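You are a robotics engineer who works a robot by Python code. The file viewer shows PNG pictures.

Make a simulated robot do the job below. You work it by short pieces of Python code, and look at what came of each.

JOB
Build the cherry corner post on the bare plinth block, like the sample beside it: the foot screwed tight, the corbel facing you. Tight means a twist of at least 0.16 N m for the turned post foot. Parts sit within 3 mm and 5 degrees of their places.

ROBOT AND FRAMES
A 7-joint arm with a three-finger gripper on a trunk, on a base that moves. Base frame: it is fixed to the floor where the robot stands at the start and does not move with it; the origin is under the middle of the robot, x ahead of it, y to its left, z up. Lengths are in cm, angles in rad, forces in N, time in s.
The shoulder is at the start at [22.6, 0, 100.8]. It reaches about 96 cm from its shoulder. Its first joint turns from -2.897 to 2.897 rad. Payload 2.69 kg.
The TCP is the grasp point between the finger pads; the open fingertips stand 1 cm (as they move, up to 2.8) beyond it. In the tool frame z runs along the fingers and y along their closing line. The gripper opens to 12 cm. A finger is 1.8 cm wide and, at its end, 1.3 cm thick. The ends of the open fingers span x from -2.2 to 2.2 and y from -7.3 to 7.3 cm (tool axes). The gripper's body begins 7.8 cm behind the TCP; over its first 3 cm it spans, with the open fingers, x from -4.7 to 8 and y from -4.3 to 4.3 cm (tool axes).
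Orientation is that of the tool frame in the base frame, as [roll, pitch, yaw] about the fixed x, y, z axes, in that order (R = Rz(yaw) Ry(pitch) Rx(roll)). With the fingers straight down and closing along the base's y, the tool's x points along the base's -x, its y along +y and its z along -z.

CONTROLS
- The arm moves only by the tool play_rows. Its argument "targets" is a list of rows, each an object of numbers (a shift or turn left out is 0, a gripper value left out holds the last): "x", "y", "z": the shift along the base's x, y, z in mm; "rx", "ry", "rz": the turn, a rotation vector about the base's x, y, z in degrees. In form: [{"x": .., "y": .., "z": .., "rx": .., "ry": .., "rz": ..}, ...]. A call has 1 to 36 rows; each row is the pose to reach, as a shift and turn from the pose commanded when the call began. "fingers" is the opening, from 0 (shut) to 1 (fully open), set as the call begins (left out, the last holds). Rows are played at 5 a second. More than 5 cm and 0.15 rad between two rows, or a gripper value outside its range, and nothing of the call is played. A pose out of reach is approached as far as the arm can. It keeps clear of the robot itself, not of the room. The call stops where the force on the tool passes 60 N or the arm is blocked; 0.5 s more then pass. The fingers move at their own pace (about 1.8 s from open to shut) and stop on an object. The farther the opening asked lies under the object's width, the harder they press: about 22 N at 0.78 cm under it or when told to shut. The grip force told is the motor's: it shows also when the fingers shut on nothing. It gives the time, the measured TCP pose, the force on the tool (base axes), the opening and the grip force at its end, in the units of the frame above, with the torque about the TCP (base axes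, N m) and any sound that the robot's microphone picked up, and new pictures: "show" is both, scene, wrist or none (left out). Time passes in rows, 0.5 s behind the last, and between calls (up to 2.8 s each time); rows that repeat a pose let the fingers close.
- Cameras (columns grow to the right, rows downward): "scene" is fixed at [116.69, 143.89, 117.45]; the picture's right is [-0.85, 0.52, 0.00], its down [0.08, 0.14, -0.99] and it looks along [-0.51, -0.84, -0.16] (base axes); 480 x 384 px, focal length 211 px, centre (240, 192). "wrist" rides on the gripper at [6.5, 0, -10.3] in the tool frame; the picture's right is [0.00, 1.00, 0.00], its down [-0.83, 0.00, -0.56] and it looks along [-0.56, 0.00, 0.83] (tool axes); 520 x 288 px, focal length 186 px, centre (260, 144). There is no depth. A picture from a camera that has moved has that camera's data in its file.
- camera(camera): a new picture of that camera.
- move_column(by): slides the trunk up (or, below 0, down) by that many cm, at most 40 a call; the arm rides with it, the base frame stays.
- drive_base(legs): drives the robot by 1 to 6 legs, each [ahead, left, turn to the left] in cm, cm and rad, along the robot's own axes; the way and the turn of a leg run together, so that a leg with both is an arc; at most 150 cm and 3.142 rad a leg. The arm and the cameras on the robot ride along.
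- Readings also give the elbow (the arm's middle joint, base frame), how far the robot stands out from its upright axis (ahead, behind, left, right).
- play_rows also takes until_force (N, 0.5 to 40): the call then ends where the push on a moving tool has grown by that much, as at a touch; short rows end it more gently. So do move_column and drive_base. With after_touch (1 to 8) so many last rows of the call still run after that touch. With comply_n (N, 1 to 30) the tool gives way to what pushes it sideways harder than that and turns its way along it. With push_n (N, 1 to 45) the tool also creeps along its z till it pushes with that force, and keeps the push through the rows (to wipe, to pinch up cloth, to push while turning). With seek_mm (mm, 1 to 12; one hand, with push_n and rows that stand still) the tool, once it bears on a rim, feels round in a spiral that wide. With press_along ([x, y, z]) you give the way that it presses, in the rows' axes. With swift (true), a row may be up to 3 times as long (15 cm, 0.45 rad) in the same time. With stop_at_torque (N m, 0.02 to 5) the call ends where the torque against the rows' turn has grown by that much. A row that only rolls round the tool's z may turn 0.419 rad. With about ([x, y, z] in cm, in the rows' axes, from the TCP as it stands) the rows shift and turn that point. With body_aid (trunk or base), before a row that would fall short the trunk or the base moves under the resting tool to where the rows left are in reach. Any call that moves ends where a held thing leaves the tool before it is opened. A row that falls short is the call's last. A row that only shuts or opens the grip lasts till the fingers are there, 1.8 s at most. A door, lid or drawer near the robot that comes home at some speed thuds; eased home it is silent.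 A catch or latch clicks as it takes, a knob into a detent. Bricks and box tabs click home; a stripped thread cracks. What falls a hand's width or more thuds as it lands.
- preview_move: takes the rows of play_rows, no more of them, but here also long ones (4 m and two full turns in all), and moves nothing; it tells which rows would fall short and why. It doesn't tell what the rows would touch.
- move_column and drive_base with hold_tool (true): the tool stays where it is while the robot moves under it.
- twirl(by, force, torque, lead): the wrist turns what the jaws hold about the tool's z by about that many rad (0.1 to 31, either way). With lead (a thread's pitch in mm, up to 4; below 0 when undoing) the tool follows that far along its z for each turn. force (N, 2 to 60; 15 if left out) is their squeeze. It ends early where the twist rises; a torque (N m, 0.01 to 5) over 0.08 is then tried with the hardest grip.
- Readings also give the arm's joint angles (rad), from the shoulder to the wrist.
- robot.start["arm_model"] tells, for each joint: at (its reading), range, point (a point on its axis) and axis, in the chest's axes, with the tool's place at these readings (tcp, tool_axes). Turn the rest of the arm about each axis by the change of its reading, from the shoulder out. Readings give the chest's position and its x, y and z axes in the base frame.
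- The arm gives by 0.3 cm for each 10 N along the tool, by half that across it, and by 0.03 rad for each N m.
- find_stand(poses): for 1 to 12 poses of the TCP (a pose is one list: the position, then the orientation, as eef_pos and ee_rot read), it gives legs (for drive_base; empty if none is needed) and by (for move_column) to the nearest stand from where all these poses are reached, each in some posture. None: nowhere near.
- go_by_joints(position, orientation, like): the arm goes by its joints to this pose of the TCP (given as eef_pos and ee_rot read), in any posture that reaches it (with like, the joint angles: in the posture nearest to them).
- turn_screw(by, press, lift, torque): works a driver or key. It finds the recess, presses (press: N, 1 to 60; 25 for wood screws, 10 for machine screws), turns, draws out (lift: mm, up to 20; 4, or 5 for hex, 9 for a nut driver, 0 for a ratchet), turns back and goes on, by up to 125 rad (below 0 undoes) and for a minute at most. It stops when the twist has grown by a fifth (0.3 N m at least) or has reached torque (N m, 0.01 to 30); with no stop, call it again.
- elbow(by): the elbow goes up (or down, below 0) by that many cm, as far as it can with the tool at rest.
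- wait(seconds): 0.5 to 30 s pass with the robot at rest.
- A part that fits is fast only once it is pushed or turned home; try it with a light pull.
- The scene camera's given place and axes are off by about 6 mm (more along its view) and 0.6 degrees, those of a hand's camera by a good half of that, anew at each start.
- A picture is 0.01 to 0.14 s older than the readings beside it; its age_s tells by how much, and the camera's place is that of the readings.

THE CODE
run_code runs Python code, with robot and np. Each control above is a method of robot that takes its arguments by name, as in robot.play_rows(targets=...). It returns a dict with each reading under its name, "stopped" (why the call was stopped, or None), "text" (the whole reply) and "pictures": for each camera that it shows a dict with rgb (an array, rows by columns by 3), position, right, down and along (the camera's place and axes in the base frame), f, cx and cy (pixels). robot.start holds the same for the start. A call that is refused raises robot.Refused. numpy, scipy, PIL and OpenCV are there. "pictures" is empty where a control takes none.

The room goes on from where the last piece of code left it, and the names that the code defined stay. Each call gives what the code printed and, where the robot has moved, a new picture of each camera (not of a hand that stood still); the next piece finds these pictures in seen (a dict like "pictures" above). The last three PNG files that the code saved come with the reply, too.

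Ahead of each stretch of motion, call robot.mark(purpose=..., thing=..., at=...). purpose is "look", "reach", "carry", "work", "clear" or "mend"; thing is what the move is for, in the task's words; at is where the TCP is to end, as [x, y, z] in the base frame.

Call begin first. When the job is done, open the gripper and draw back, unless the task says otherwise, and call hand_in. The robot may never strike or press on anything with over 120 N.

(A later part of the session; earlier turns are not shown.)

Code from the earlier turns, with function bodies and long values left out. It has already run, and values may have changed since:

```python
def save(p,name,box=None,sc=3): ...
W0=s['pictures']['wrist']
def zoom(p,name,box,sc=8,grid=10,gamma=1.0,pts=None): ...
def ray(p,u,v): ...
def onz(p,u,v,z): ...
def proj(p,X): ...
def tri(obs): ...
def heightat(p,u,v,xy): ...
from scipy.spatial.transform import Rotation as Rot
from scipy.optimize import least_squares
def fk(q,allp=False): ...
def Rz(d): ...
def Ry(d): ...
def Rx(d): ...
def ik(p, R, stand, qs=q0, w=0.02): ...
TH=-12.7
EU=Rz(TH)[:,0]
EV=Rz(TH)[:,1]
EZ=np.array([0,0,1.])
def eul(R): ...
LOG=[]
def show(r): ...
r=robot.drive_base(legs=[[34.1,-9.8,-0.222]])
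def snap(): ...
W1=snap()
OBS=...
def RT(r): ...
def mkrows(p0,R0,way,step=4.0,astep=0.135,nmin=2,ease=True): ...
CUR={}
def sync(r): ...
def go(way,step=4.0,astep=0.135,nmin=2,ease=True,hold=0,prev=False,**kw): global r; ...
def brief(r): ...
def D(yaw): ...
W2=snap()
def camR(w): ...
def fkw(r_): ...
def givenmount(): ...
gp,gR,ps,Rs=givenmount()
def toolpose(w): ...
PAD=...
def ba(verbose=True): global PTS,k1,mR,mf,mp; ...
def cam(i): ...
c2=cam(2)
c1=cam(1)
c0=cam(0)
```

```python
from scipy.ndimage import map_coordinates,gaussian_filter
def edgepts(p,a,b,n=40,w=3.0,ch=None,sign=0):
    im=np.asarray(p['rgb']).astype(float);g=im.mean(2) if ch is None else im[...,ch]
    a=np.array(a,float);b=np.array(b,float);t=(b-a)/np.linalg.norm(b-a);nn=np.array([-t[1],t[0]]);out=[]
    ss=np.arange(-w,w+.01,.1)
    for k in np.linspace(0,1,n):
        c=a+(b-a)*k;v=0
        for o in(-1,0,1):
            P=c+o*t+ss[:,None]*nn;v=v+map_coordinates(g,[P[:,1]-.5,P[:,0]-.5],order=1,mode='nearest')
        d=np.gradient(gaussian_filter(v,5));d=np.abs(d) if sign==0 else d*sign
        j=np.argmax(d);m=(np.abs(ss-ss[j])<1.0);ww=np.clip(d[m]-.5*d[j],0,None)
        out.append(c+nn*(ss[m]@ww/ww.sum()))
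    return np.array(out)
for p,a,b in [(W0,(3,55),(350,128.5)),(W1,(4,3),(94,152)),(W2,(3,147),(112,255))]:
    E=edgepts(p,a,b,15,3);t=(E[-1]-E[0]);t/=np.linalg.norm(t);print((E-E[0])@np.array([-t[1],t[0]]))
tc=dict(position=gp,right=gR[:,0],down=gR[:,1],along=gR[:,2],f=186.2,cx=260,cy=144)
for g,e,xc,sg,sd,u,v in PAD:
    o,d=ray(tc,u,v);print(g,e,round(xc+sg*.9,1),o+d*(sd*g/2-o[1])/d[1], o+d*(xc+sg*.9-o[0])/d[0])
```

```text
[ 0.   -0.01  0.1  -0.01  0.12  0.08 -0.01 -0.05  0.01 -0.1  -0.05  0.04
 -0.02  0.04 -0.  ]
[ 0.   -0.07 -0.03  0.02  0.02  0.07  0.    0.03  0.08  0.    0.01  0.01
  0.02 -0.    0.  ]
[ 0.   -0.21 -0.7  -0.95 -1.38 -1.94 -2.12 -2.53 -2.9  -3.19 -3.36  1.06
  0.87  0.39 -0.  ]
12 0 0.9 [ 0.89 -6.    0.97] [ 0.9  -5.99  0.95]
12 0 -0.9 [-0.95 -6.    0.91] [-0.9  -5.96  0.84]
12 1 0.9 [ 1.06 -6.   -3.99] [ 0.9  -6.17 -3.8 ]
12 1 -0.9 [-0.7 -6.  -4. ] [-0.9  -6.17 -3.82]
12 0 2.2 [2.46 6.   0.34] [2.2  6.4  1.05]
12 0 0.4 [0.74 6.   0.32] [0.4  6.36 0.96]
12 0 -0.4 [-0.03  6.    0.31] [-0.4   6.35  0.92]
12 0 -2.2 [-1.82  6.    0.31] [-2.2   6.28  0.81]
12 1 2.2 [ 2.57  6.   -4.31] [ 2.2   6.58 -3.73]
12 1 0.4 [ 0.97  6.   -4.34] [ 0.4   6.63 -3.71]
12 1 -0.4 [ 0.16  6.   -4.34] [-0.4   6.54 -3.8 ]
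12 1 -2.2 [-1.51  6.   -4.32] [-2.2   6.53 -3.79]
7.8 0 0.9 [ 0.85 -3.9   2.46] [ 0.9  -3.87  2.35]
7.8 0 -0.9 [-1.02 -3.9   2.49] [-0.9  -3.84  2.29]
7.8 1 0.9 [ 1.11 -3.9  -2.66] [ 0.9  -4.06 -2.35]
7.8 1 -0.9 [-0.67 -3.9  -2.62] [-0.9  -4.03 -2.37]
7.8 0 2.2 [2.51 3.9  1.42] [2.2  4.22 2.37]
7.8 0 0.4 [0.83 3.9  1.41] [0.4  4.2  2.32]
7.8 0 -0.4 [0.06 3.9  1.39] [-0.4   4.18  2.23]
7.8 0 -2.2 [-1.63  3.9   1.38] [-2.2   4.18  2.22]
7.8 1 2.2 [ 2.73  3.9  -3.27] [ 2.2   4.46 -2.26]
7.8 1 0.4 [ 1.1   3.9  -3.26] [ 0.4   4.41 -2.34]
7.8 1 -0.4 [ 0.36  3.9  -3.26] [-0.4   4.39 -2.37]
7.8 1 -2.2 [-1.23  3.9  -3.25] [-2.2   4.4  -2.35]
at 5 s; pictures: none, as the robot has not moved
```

```python
def ba(verbose=True):
    global mp,mR,mf,PTS,DP
    names=[n for n,o in OBS.items() if len(o)>1];gaps=sorted({p[0] for p in PAD});ng=len(gaps);nl=len(LOG)
    used=sorted({i for n in names for i in OBS[n]})
    X0=np.array([tri([(LOG[i][1],*uv) for i,uv in OBS[n].items()])[0] for n in names])
    TP=[toolpose(l[1]) for l in LOG]
    def f(x):
        C=(Rot.from_rotvec(x[3:6]).as_matrix()@gR).T
        def pr(Xt):
            c=C@(Xt-gp-x[:3]);return np.array([260,144])+(186.2+x[6])*c[:2]/c[2]
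        res=list(x[:3]/0.25)+list(x[3:6]/0.005)+[x[6]/0.7,(x[8]-.9)/.05,(x[9]-1)/.03]
        zs=dict(zip(gaps,x[12:12+ng]));res.append((zs[12]-1.0)/.1)
        for g,e,xc,sg,sd,u,v in PAD: res+=list((pr(np.array([xc*x[9]+sg*x[8],sd*(g/2+x[10+e]),zs[g]-e*x[7]]))-[u,v])/0.6)
        dp=x[12+ng:12+ng+6*len(used)].reshape(-1,6);res+=list((dp/[.04,.04,.04,.001,.001,.001]).ravel())
        T={i:(Rot.from_rotvec(d[3:]).as_matrix()@TP[i][0],TP[i][1]+d[:3]) for i,d in zip(used,dp)}
        X=x[12+ng+6*len(used):].reshape(-1,3)
        for n,Xw in zip(names,X):
            for i,uv in OBS[n].items(): res+=list((pr(T[i][0].T@(Xw-T[i][1]))-uv)/0.4)
        return np.array(res)
    o=least_squares(f,np.r_[np.zeros(7),4.3,.9,1,.1,.3,np.ones(ng)*1.5,np.zeros(6*len(used)),X0.ravel()],loss='soft_l1',x_scale='jac');x=o.x
    mp=gp+x[:3];mR=Rot.from_rotvec(x[3:6]).as_matrix()@gR;mf=186.2+x[6];PTS=dict(zip(names,x[12+ng+6*len(used):].reshape(-1,3)))
    sd=np.sqrt(np.diag(np.linalg.inv(o.jac.T@o.jac)))
    print('mount',mp,'dR',np.degrees(x[3:6]),'f',round(mf,2),'sd',sd[:3],np.degrees(sd[3:6]),'pad',x[7:12],x[12:12+ng],'rms',np.sqrt(np.mean(o.fun**2)).round(2))
    if verbose:
        for n in names: print(' ',n,PTS[n])
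ba()
c2=cam(2);c1=cam(1);c0=cam(0)
F=PTS['footpeg']
print('flange centre',tri([(c1,95.6,107.8),(c2,260.2,95.5),(c0,36.6,193)]))
print('head bottom',heightat(c2,337.6,213.9,PTS['head_nr'][:2]),heightat(c0,170.8,169.2,PTS['head_nl'][:2]))
print('corbel bottom',tri([(c1,240.2,117.2),(c2,256,220.8)]),'top',tri([(c1,238.2,124.8),(c2,256,238.2)]))
def circ(c,rad,n=60,R=np.eye(3)):
    a=np.linspace(0,2*np.pi,n,endpoint=False);return np.array(c)+(np.stack([np.cos(a),np.sin(a),0*a],1)*rad)@R.T
prof=[(0,.8),(-2.6,2.05),(-4.6,2.4),(-6.8,2.5)]
C=np.vstack([circ(F+[0,0,dz],rr) for dz,rr in prof])
zoom(c0,'a.png',(10,160,80,215),12,0,0.7,proj(c0,C));zoom(c1,'b.png',(70,78,135,125),12,0,0.7,proj(c1,C));zoom(c2,'c.png',(228,52,294,124),10,0,0.7,proj(c2,C))
```

```text
mount [  6.31  -0.22 -10.12] dR [-0.1   0.12 -0.  ] f 186.26 sd [0.06 0.03 0.13] [0.12 0.14 0.09] pad [4.62 0.9  1.01 0.07 0.27] [2.39 0.97] rms 0.78
  scr_fr [91.26 -9.25 75.15]
  scr_fl [93.38 -0.08 75.13]
  blk_fr [90.15 -7.42 80.04]
  blk_fl [91.57 -1.18 79.97]
  bolt [87.73 -3.62 81.57]
  footpeg [ 88.88 -59.69  81.65]
  head_nl [ 84.97 -25.71  84.82]
  head_fl [ 90.19 -27.59  84.82]
  head_nr [ 83.09 -30.83  85.07]
  slot_l [ 85.63 -27.6   84.79]
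  slot_r [ 84.85 -29.83  84.77]
  corb_tip [109.63 -27.82  77.91]
  corb_root [103.45 -24.88  77.67]
  sscr_nr [107.89  15.76  75.09]
flange centre (array([ 88.89, -59.78,  79.06]), [0.05, 0.05, 0.02])
head bottom [ 83.14 -30.83  74.12] [ 84.94 -25.74  74.11]
corbel bottom (array([ 98.87, -34.31,  74.29]), [0.02, 0.02]) top (array([ 98.8 , -34.39,  77.96]), [0.06, 0.06])
at 5 s; pictures: a.png, b.png, c.png
```

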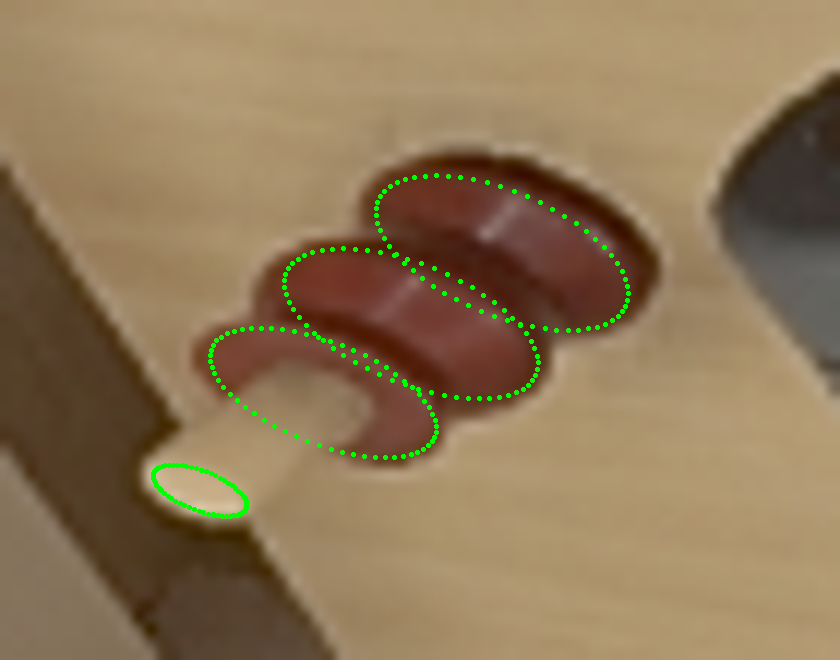

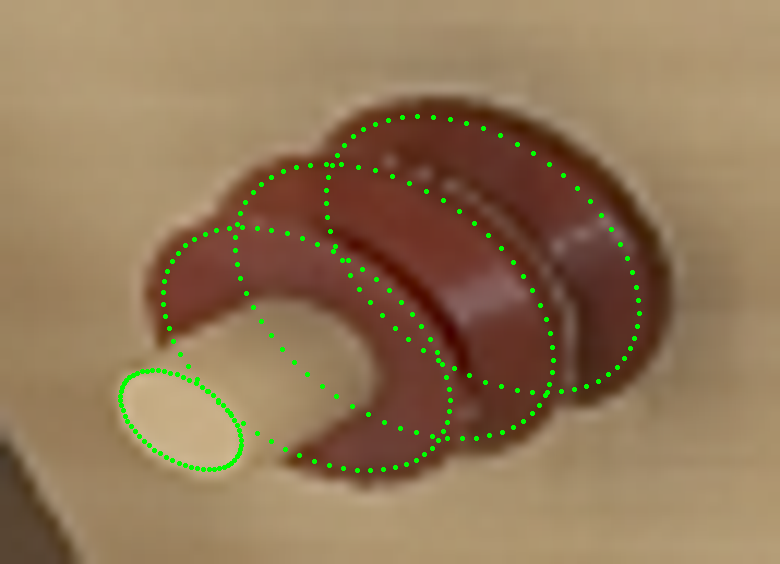

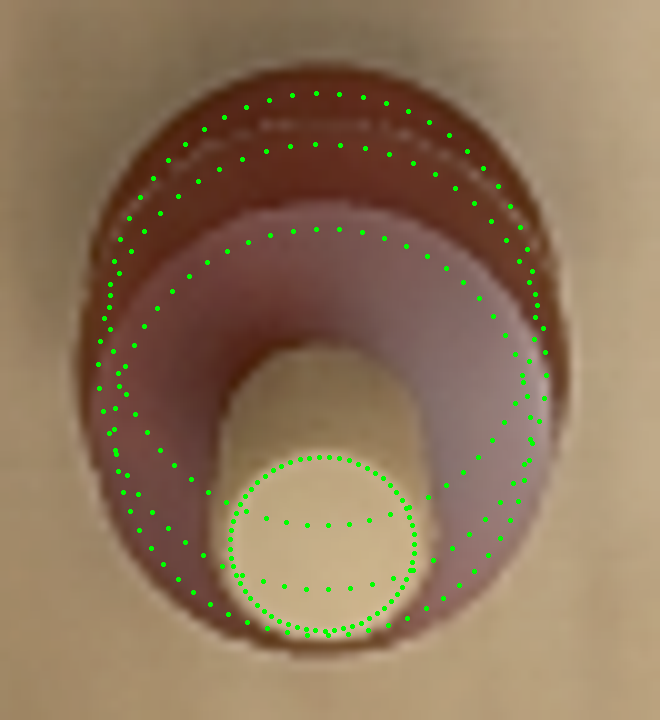

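```python
def est(r,w=None):
    R1,p1=RT(r);R2,p2=fkw(r)
    if w is None: w=robot.camera(camera='wrist')['pictures']['wrist']
    R3,p3=toolpose(w)
    return Rot.from_matrix([R1,R2,R3]).mean([.1,.4,.5]).as_matrix(),.2*p1+.35*p2+.45*p3
def sync(r): CUR['R'],CUR['p']=est(r)
sync(r);print(CUR['p'],np.degrees(Rot.from_matrix(CUR['R']@D(70).T).as_rotvec()))
robot.mark(purpose='reach',thing='turned post foot',at=[88.88,-59.73,78.2])
go([([88.88,-59.73,78.2],D(70))],step=2.5)
r=robot.play_rows(targets=[{}],fingers=0.3);print(brief(r))
W3=snap();print(est(r)[1]);zoom(W3,'a.png',(170,60,350,245),6,10,0.7)
```

```text
[ 88.76 -59.59  86.8 ] [-0.17 -0.18 -0.01]
5 rows
clock: 6.9
eef_pos: [89.06, -59.76, 78.53]
ee_rot: [-3.141, 0.001, -1.92]
wrist_force: [-0.9, 0.2, -0.2]
ft_torque: [-0.02, 0.01, 0.03]
finger_gap: 7.81
finger_force: 0.2
joint angles: [-0.157, 1.742, 1.702, 1.653, 1.408, 1.429, 0.227]
elbow: [90.13, -24.02, 106.45]
joints allow a turn about the tool's z of: [2.793, -3.316]
chest position: [44.88, -16.05, 100.78]
clock: 7.8
eef_pos: [89.06, -59.76, 78.55]
ee_rot: [-3.141, -0.001, -1.92]
wrist_force: [0.3, 0.3, -0.7]
mean force: [0.11, 0.23, -0.22]
ft_torque: [-0.01, 0.02, 0.0]
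finger_gap: 5.44
finger_force: 21.8
joint angles: [-0.157, 1.744, 1.702, 1.653, 1.408, 1.429, 0.227]
elbow: [90.13, -24.02, 106.45]
joints allow a turn about the tool's z of: [2.793, -3.316]
chest position: [44.88, -16.05, 100.78]
LOG 3
[ 88.96 -59.86  78.43]
at 8 s; pictures: scene, wrist, a.png
```

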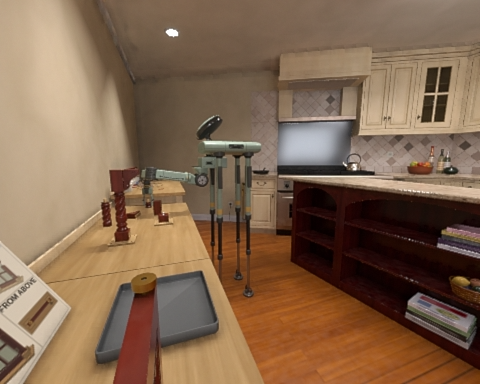

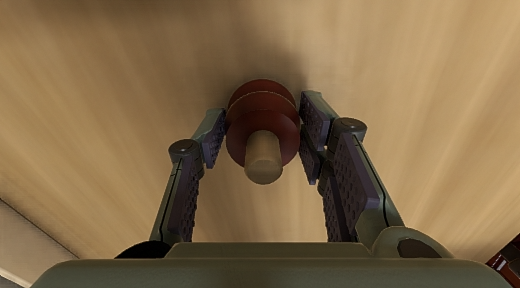

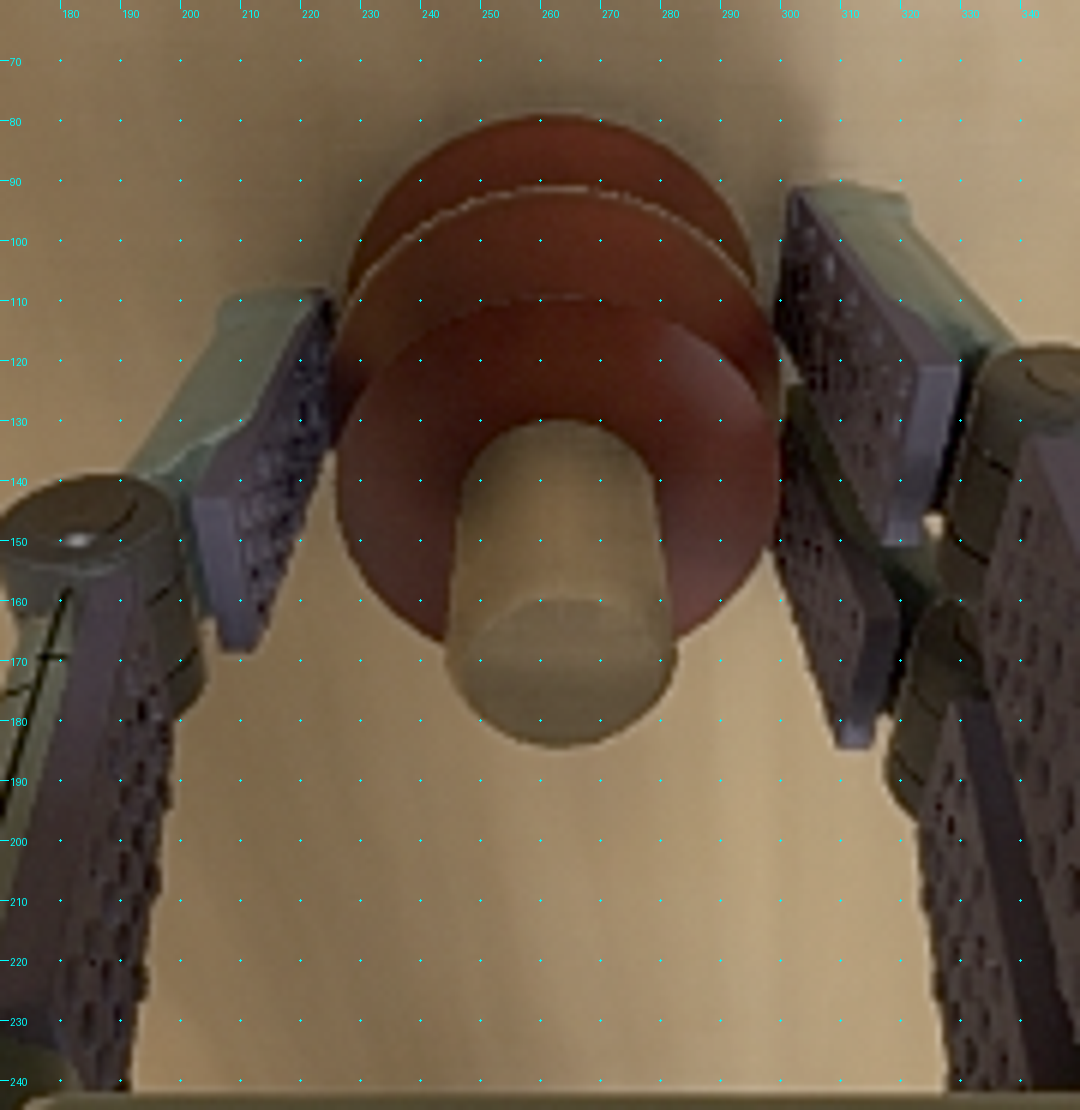

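```python
def tcam(w): return dict(rgb=w['rgb'],position=mp,right=mR[:,0],down=mR[:,1],along=mR[:,2],f=mf,cx=260,cy=144)
print('peg in tool',onz(tcam(W3),263.2,172.3,78.43-81.65),'flange',onz(tcam(W3),263,143,78.43-79.05))
CUR['p']=np.array([89.0,-59.84,78.42]);CUR['R']=est(r)[0]
robot.mark(purpose='carry',thing='turned post foot',at=[87.73,-3.6,86])
way=[([89.0,-59.5,83],D(70)),([88.6,-47,93],D(92)),([88,-16,94],D(148)),([87.73,-3.6,89.5],D(167.3))]
go(way,prev=True)
go(way)
W4=snap();print(est(r)[1]);zoom(W4,'a.png',(150,0,370,200),6,10,0.7)
```

```text
peg in tool [ 0.04 -0.02 -3.22] flange [ 0.06  0.01 -0.62]
18 every row is in reach
18 rows
clock: 9.9
eef_pos: [88.42, -39.82, 93.32]
ee_rot: [3.138, -0.005, -1.292]
wrist_force: [-0.2, 0.0, -0.4]
ft_torque: [0.05, 0.03, -0.02]
finger_gap: 3.59
finger_force: 0.1
joint angles: [-0.77, 1.922, 1.321, 2.061, 1.143, 1.607, -0.274]
elbow: [85.16, -3.78, 114.25]
joints allow a turn about the tool's z of: [3.316, -2.793]
chest position: [44.89, -16.08, 100.74]
heard: thud
stopped in row 8: the held thing left the tool; the commanded pose is now the measured one
LOG 4
[ 88.38 -39.74  93.38]
at 10 s; pictures: scene, wrist, a.png
```

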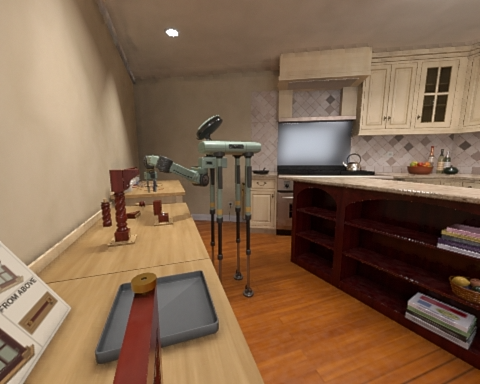

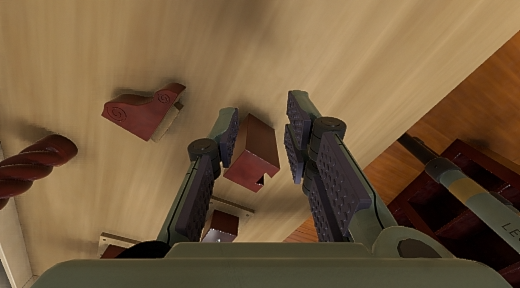

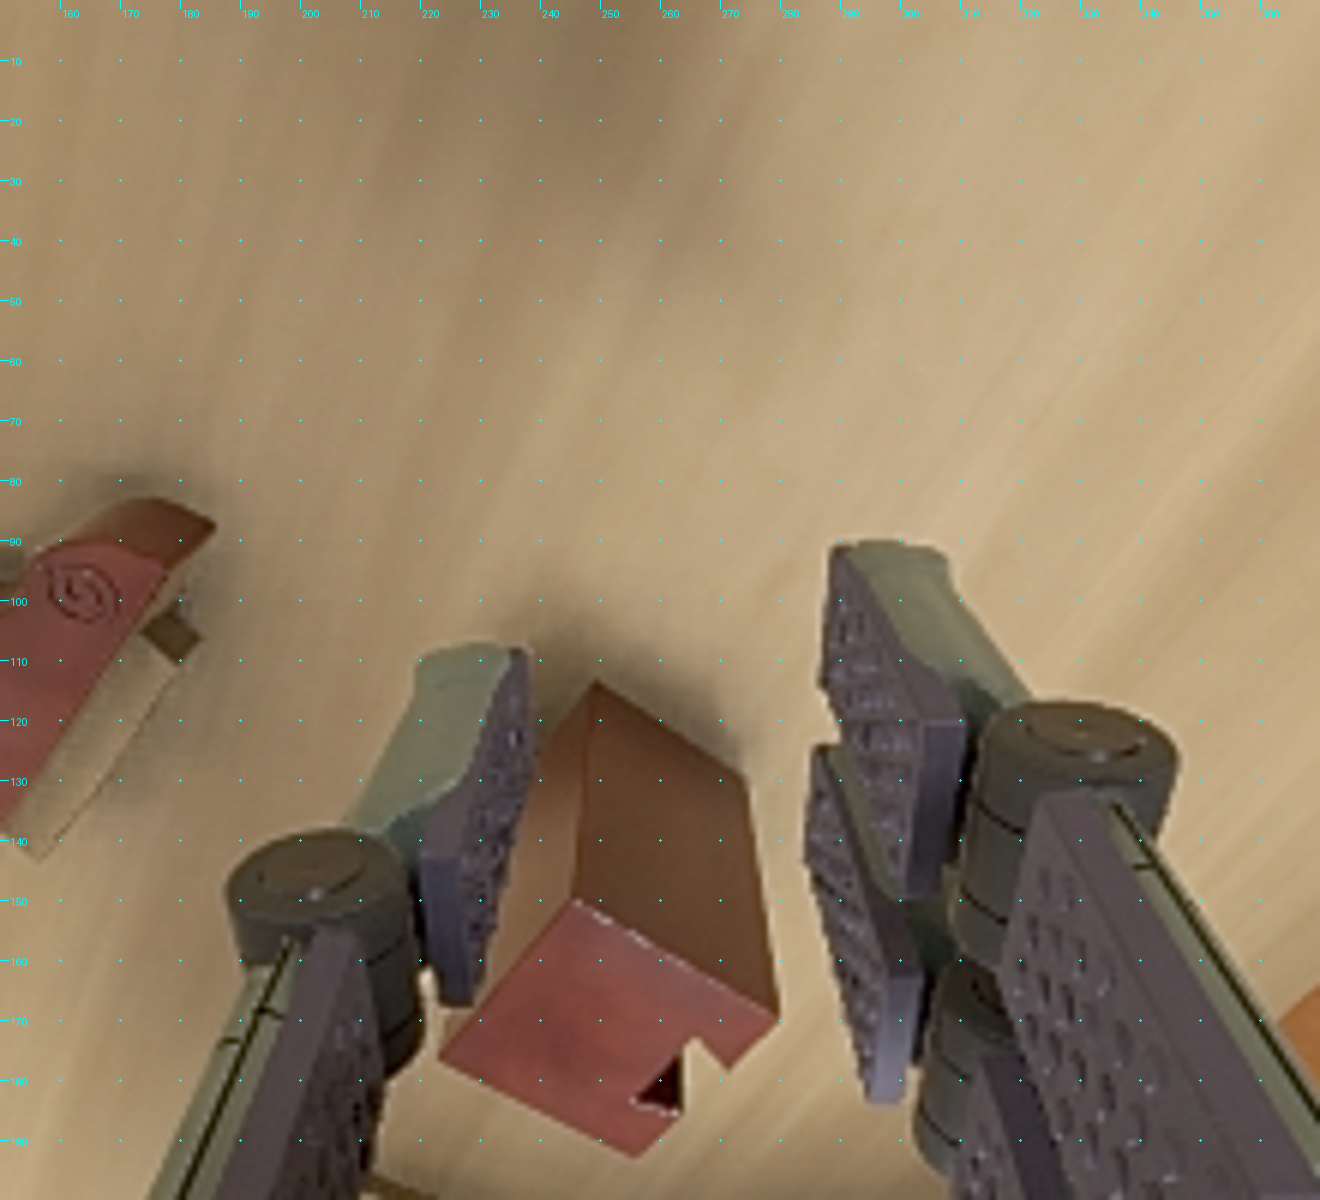

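```python
S4=LOG[4][2]
zoom(S4,'a.png',(120,175,200,230),14,5,0.8)
zoom(S4,'b.png',(90,170,330,340),5,0,0.8)
d=np.abs(gaussian_filter(S4['rgb'].astype(float),(.7,.7,0))-gaussian_filter(LOG[1][2]['rgb'].astype(float),(.7,.7,0)))*4
zoom(dict(rgb=np.clip(d,0,255)),'c.png',(90,170,330,340),5,10)
```

```text
at 10 s; pictures: a.png, b.png, c.png
```

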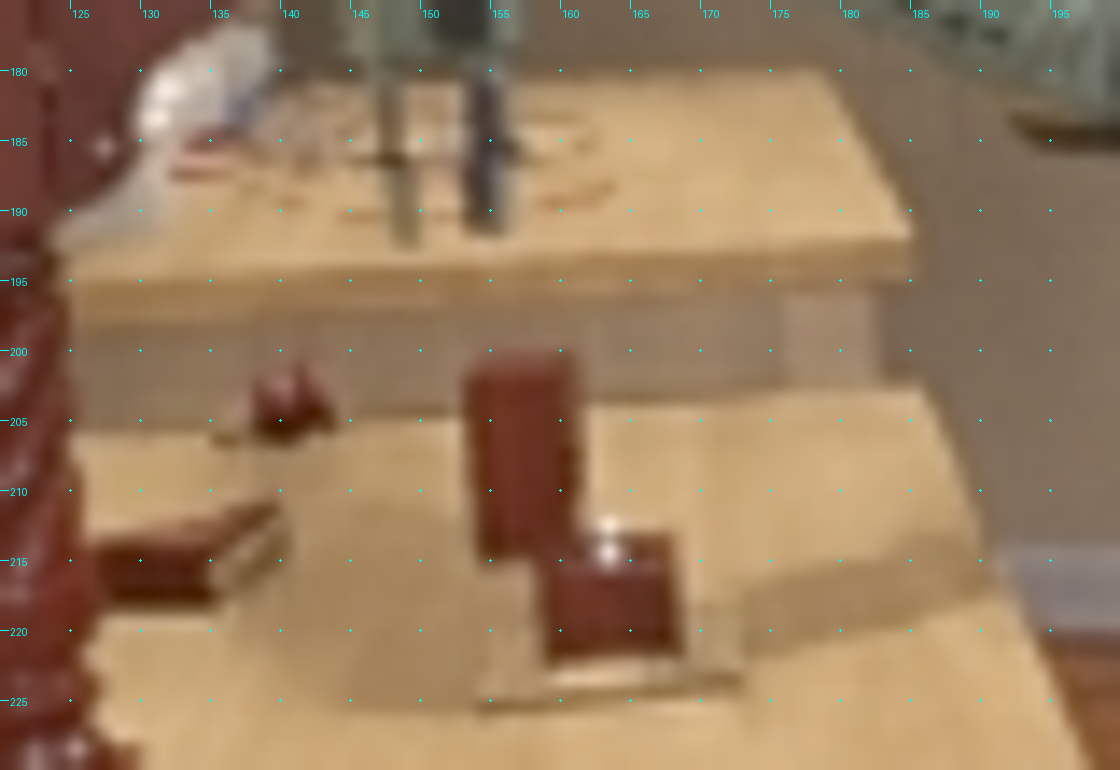

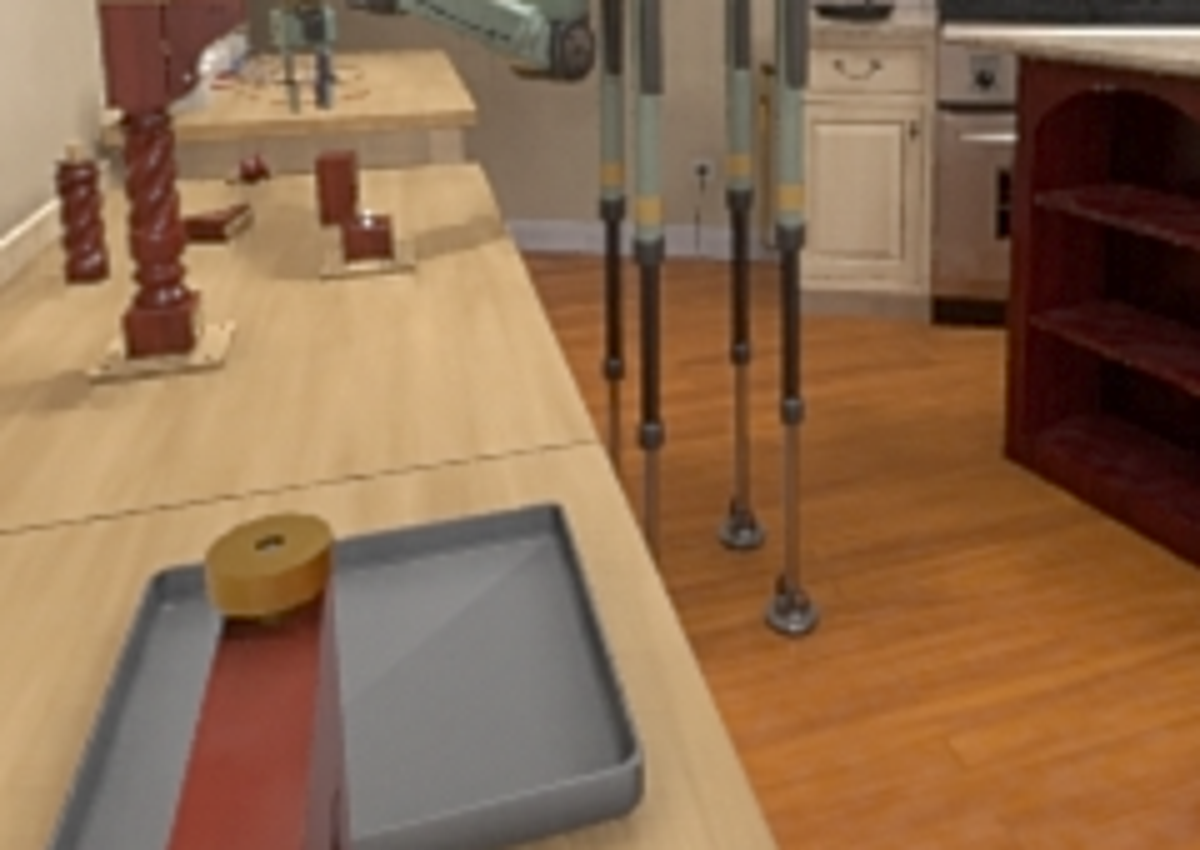

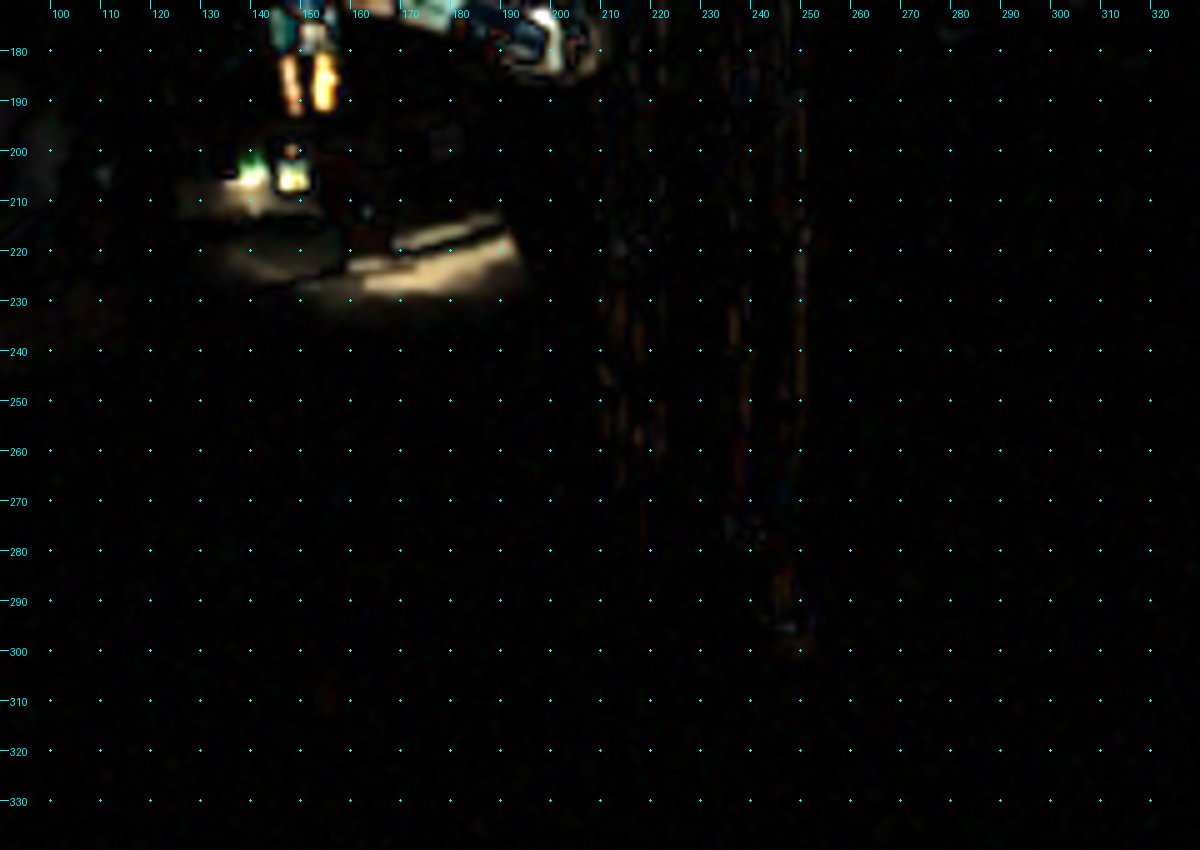

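```python
a=robot.camera(camera='scene');print(brief(a));S5=a['pictures']['scene']
zoom(S5,'a.png',(120,175,200,230),14,5,0.8)
zoom(seen['scene'],'b.png',(120,175,200,230),14,5,0.8)
print(proj(S5,[88.88,-59.7,81.65]),proj(S5,[88.88,-59.7,74.1]),proj(S5,PTS['bolt']))
```

```text
taken
[149.69 197.52] [150.26 205.64] [164.46 210.5 ]
at 11 s; pictures: a.png, b.png
```

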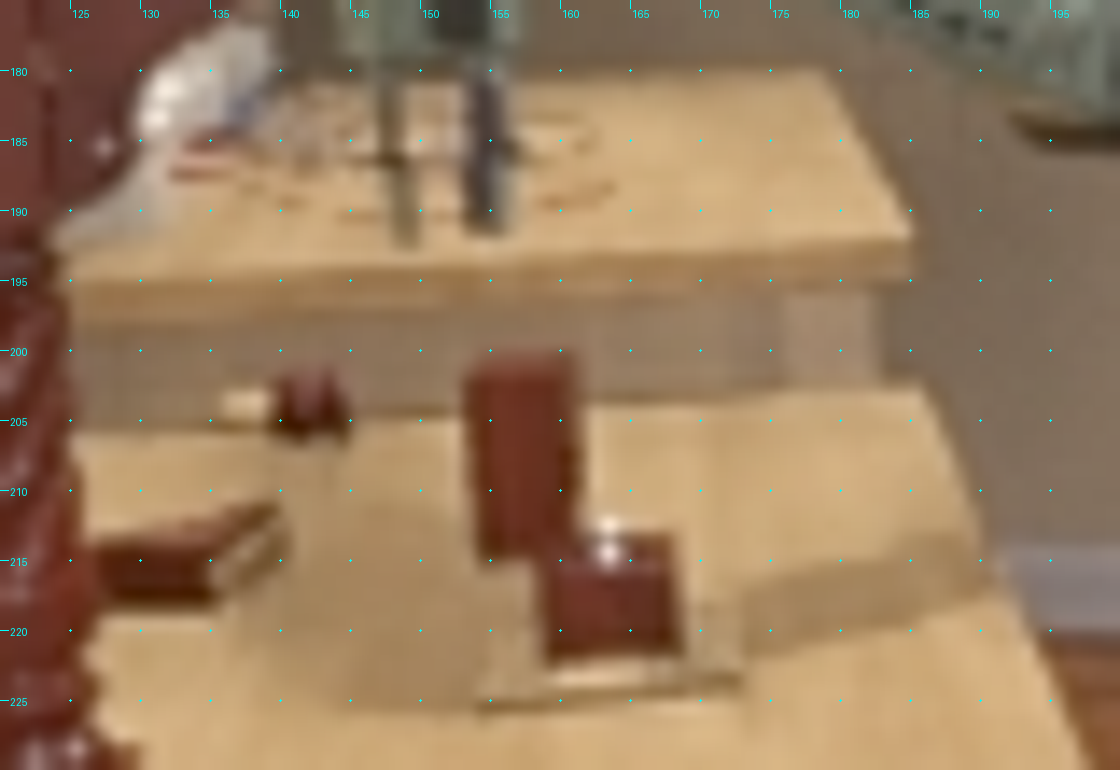

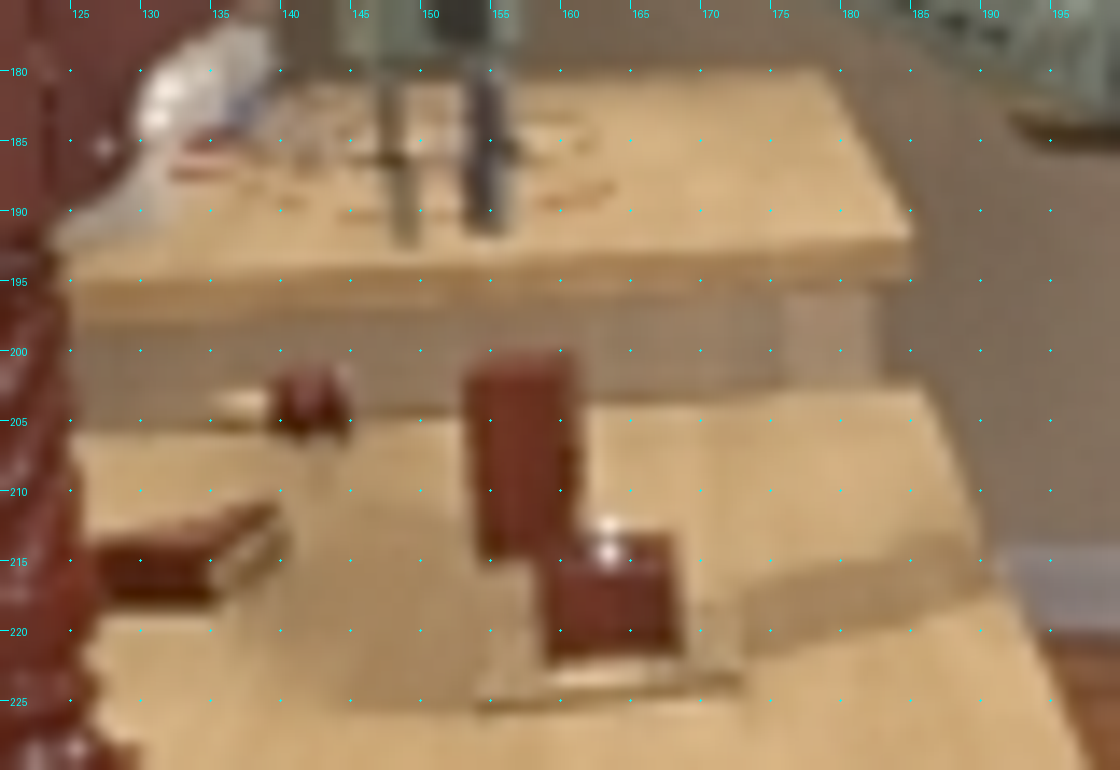

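```python
a=robot.camera(camera='scene');S6=a['pictures']['scene'];print(a.get('clock'))
zoom(S6,'a.png',(125,190,165,220),24,5,0.8)
off=np.array([1.35,-1.6])
for v in (203.6,204.0,204.4): print(onz(S6,142.2+off[0],v+off[1],76.85))
print('check old',onz(S6,148.5+off[0],205+off[1],76.6))
c1=cam(1);print('edge',onz(c1,30,92,74.1),onz(c1,66,148,74.1),onz(c1,4,3,74.1),onz(c1,94,152,74.1))
zoom(W4,'b.png',(0,0,520,288),3,20,0.8)
```

```text
None
[ 93.56 -66.02  76.85]
[ 93.79 -64.09  76.85]
[ 94.03 -62.21  76.85]
check old [ 89.37 -57.73  76.6 ]
edge [ 83.94 -75.68  74.1 ] [ 97.71 -79.41  74.1 ] [ 70.68 -66.76  74.1 ] [100.31 -73.41  74.1 ]
at 11 s; pictures: a.png, b.png
```

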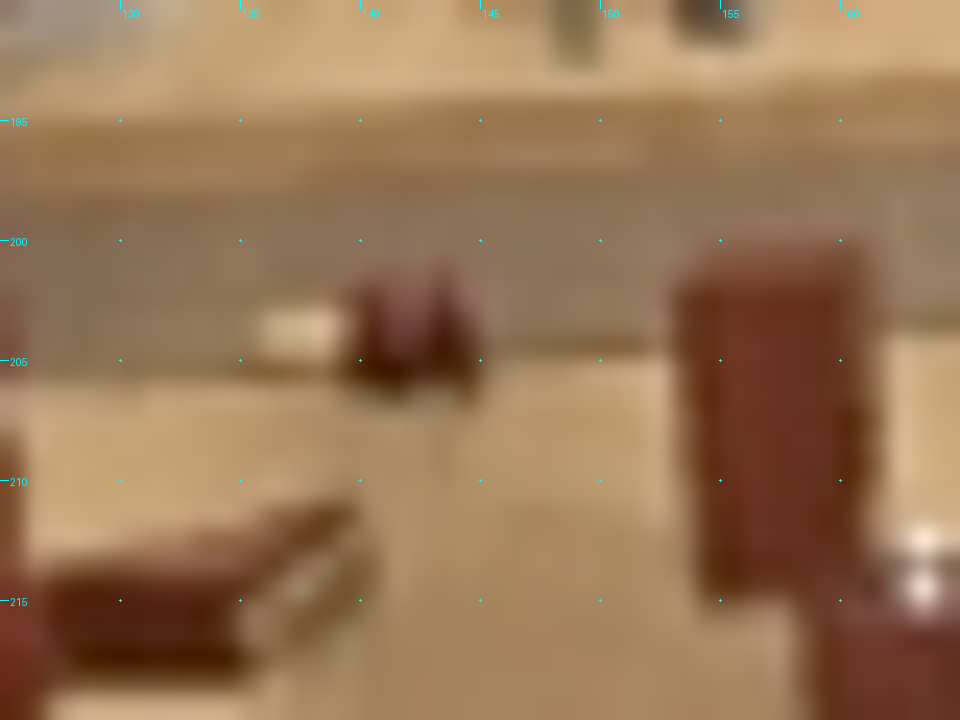

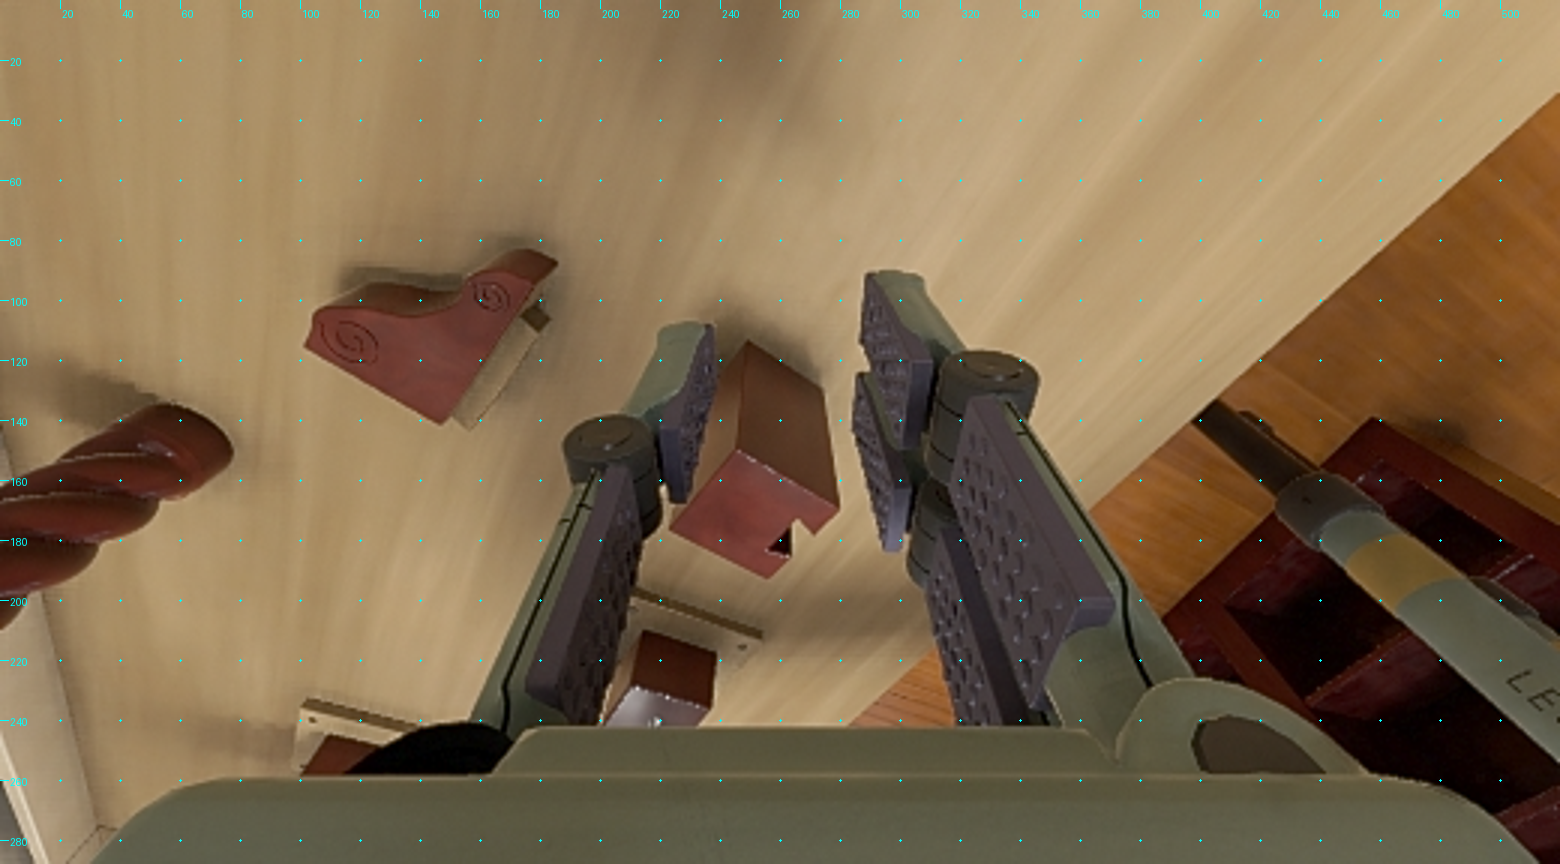

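```python
tc=tcam(W3)
for x,u,v in [(.9,224.8,108),(.9,208,143),(-.9,212.5,168.7),(2.2,301.5,91),(2.2,323,121),(-2.2,309.5,184.5)]:
    o,d=ray(tc,u,v);print(o+d*(x-o[0])/d[0])
ST=(32.58,-13.3,-12.6,100.78)
qn=np.array(r['joint angles'])
for n,p,R in [('look',[95,-64,88],D(175)),('pick30',[94,-65,77.5],Rz(-5)@Ry(30)@D(180)),('pick40',[94,-65,77.5],Rz(-5)@Ry(40)@D(180)),('set',[89,-57,78],Rz(-30)@Ry(-55)@D(180)),('top',[89,-57,78],D(150))]:
    q,e,P=ik(p,R,ST,qn);qn=q;print(n,round(e,2),q,P[3])
zoom(LOG[3][2],'a.png',(120,160,200,230),12,5,0.8)
```

```text
[ 0.9  -2.76  2.79]
[ 0.9  -2.92 -1.91]
[-0.9  -2.93 -1.9 ]
[2.2  2.73 2.77]
[ 2.2   2.91 -1.88]
[-2.2   2.93 -1.86]
look 0.0 [-0.02  1.85  1.66  1.28  1.27  1.57 -1.38] [ 87.9  -28.54 110.54]
pick30 0.0 [ 0.18  1.54  1.62  0.7   1.1   1.79 -1.06] [ 86.4  -35.5   99.65]
pick40 0.4 [ 0.41  1.53  1.85  0.2   0.82  1.98 -0.81] [ 81.69 -42.1   98.21]
set 31.11 [ 0.93  1.46  2.4   0.06  1.55  1.4  -1.08] [ 67.02 -51.61  94.4 ]
top 0.0 [-0.19  1.92  1.87  1.74  1.25  1.24 -1.13] [ 88.67 -22.45 112.26]
at 11 s; pictures: a.png
```

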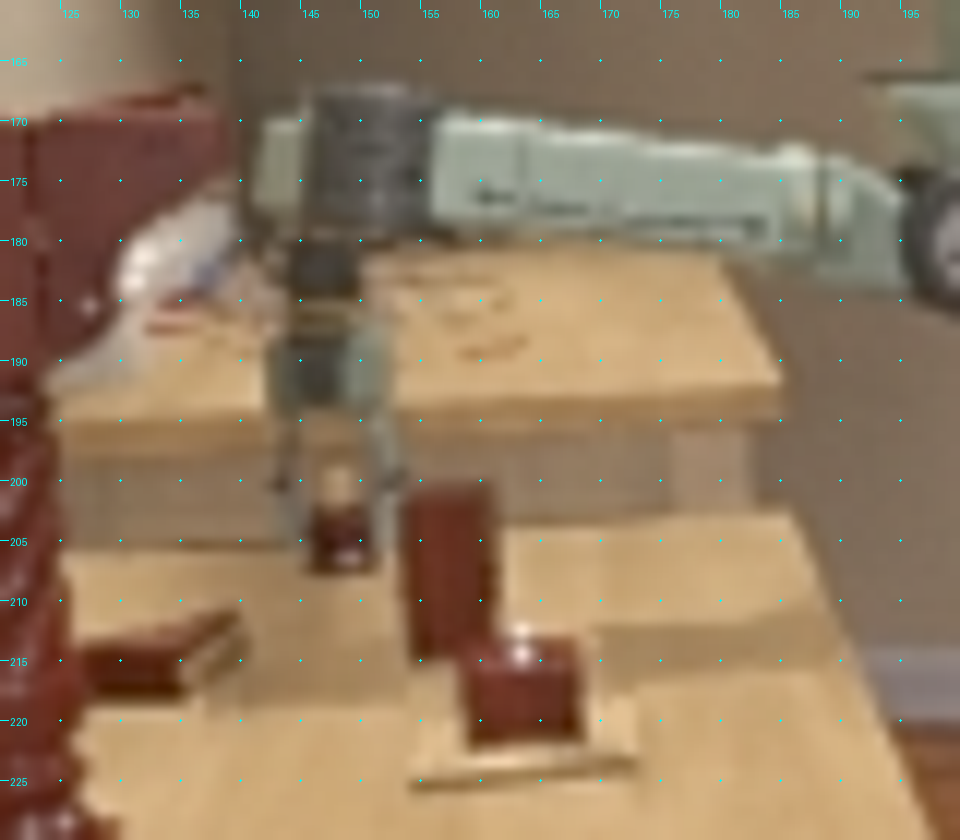

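```python
# neighbour table's near top edge: a line along EU seen from two cameras
def plane(c,a,b):
    o,d1=ray(c,*a);_,d2=ray(c,*b);n=np.cross(d1,d2);return o,n/np.linalg.norm(n)
o,n=plane(cam(1),(0,88),(92,231))
for u,v in [(150,193.3),(125,195.3),(184,192)]:
    o2,d=ray(S6,u+off[0],v+off[1]);X=o2+d*((o-o2)@n)/(d@n);print(X,X@EU,X@EV)
print('own edge v',np.array([100.31,-73.41,0])@EV,'foot v',np.array([93.5,-65.5,0])@EV)
```

```text
[ 86.29 -65.64  85.95] 98.60868609494389 -45.063697337113624
[106.54 -75.01  84.49] 120.42370395709594 -49.74886082569767
[ 57.38 -54.77  86.29] 68.01620097928189 -40.81455538738092
own edge v -49.56121811243221 foot v -43.34189252146331
at 11 s; pictures: none, as the robot has not moved
```

```python
zoom(W1,'a.png',(0,60,130,260),5,10,0.8)
o,n=plane(cam(1),(0,124),(92,231))
for u,v in [(150,193.3),(125,195.3),(184,192)]:
    o2,d=ray(S6,u+off[0],v+off[1]);X=o2+d*((o-o2)@n)/(d@n);print(X,X@EU,X@EV)
```

```text
[ 85.57 -70.62  85.21] 98.99829779336001 -50.07624646198428
[106.45 -76.92  84.2 ] 120.75848325048842 -51.638758149207234
[ 54.54 -64.27  84.8 ] 67.33756130669884 -50.70993809444999
at 11 s; pictures: a.png
```

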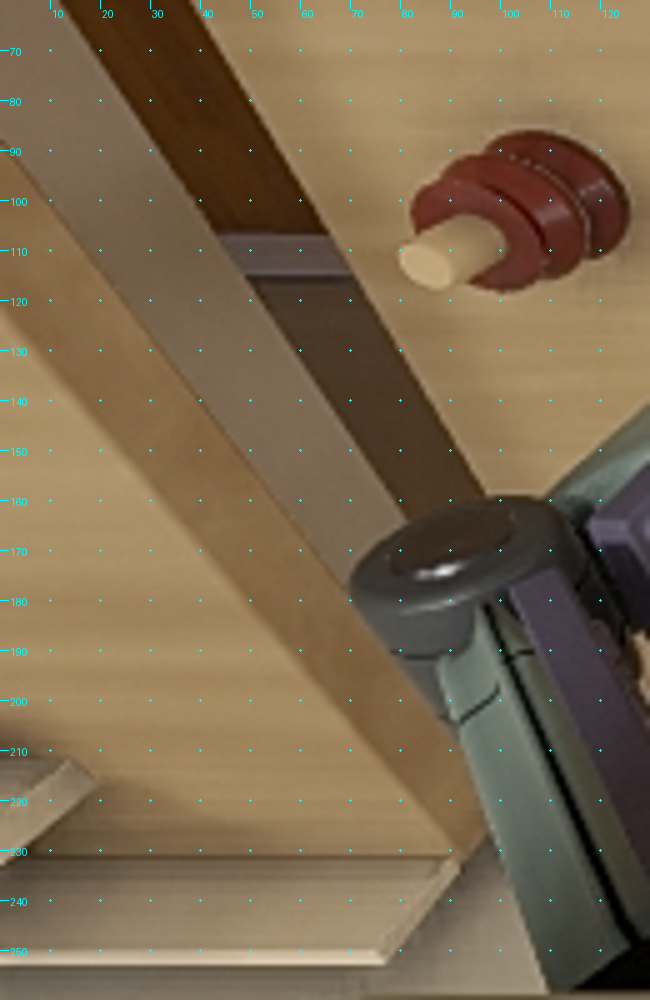

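```python
def UV(u,v,z): return u*EU+v*EV+z*EZ
def touv(p): p=np.array(p);return np.stack([p@EU,p@EV,p@EZ],-1)
tgt=UV(106,-40,91.5)
robot.mark(purpose='mend',thing='turned post foot',at=[93.5,-65,78])
go([(tgt,Rz(TH)@Ry(10)@D(180))],fingers=0.6)
W5=snap();print(est(r)[1]);zoom(W5,'a.png',(0,0,520,288),3,20,0.8)
```

```text
10 rows
clock: 13.4
eef_pos: [94.7, -62.22, 91.44]
ee_rot: [-3.14, 0.179, -0.22]
wrist_force: [0.2, -0.6, 0.2]
ft_torque: [-0.04, 0.01, 0.0]
finger_gap: 7.17
finger_force: 0.0
joint angles: [-0.005, 1.89, 1.67, 1.138, 1.079, 1.696, -1.138]
elbow: [87.35, -29.06, 111.58]
joints allow a turn about the tool's z of: [4.189, -1.92]
chest position: [44.88, -16.05, 100.77]
LOG 5
[ 94.66 -62.23  91.38]
at 13 s; pictures: scene, wrist, a.png
```

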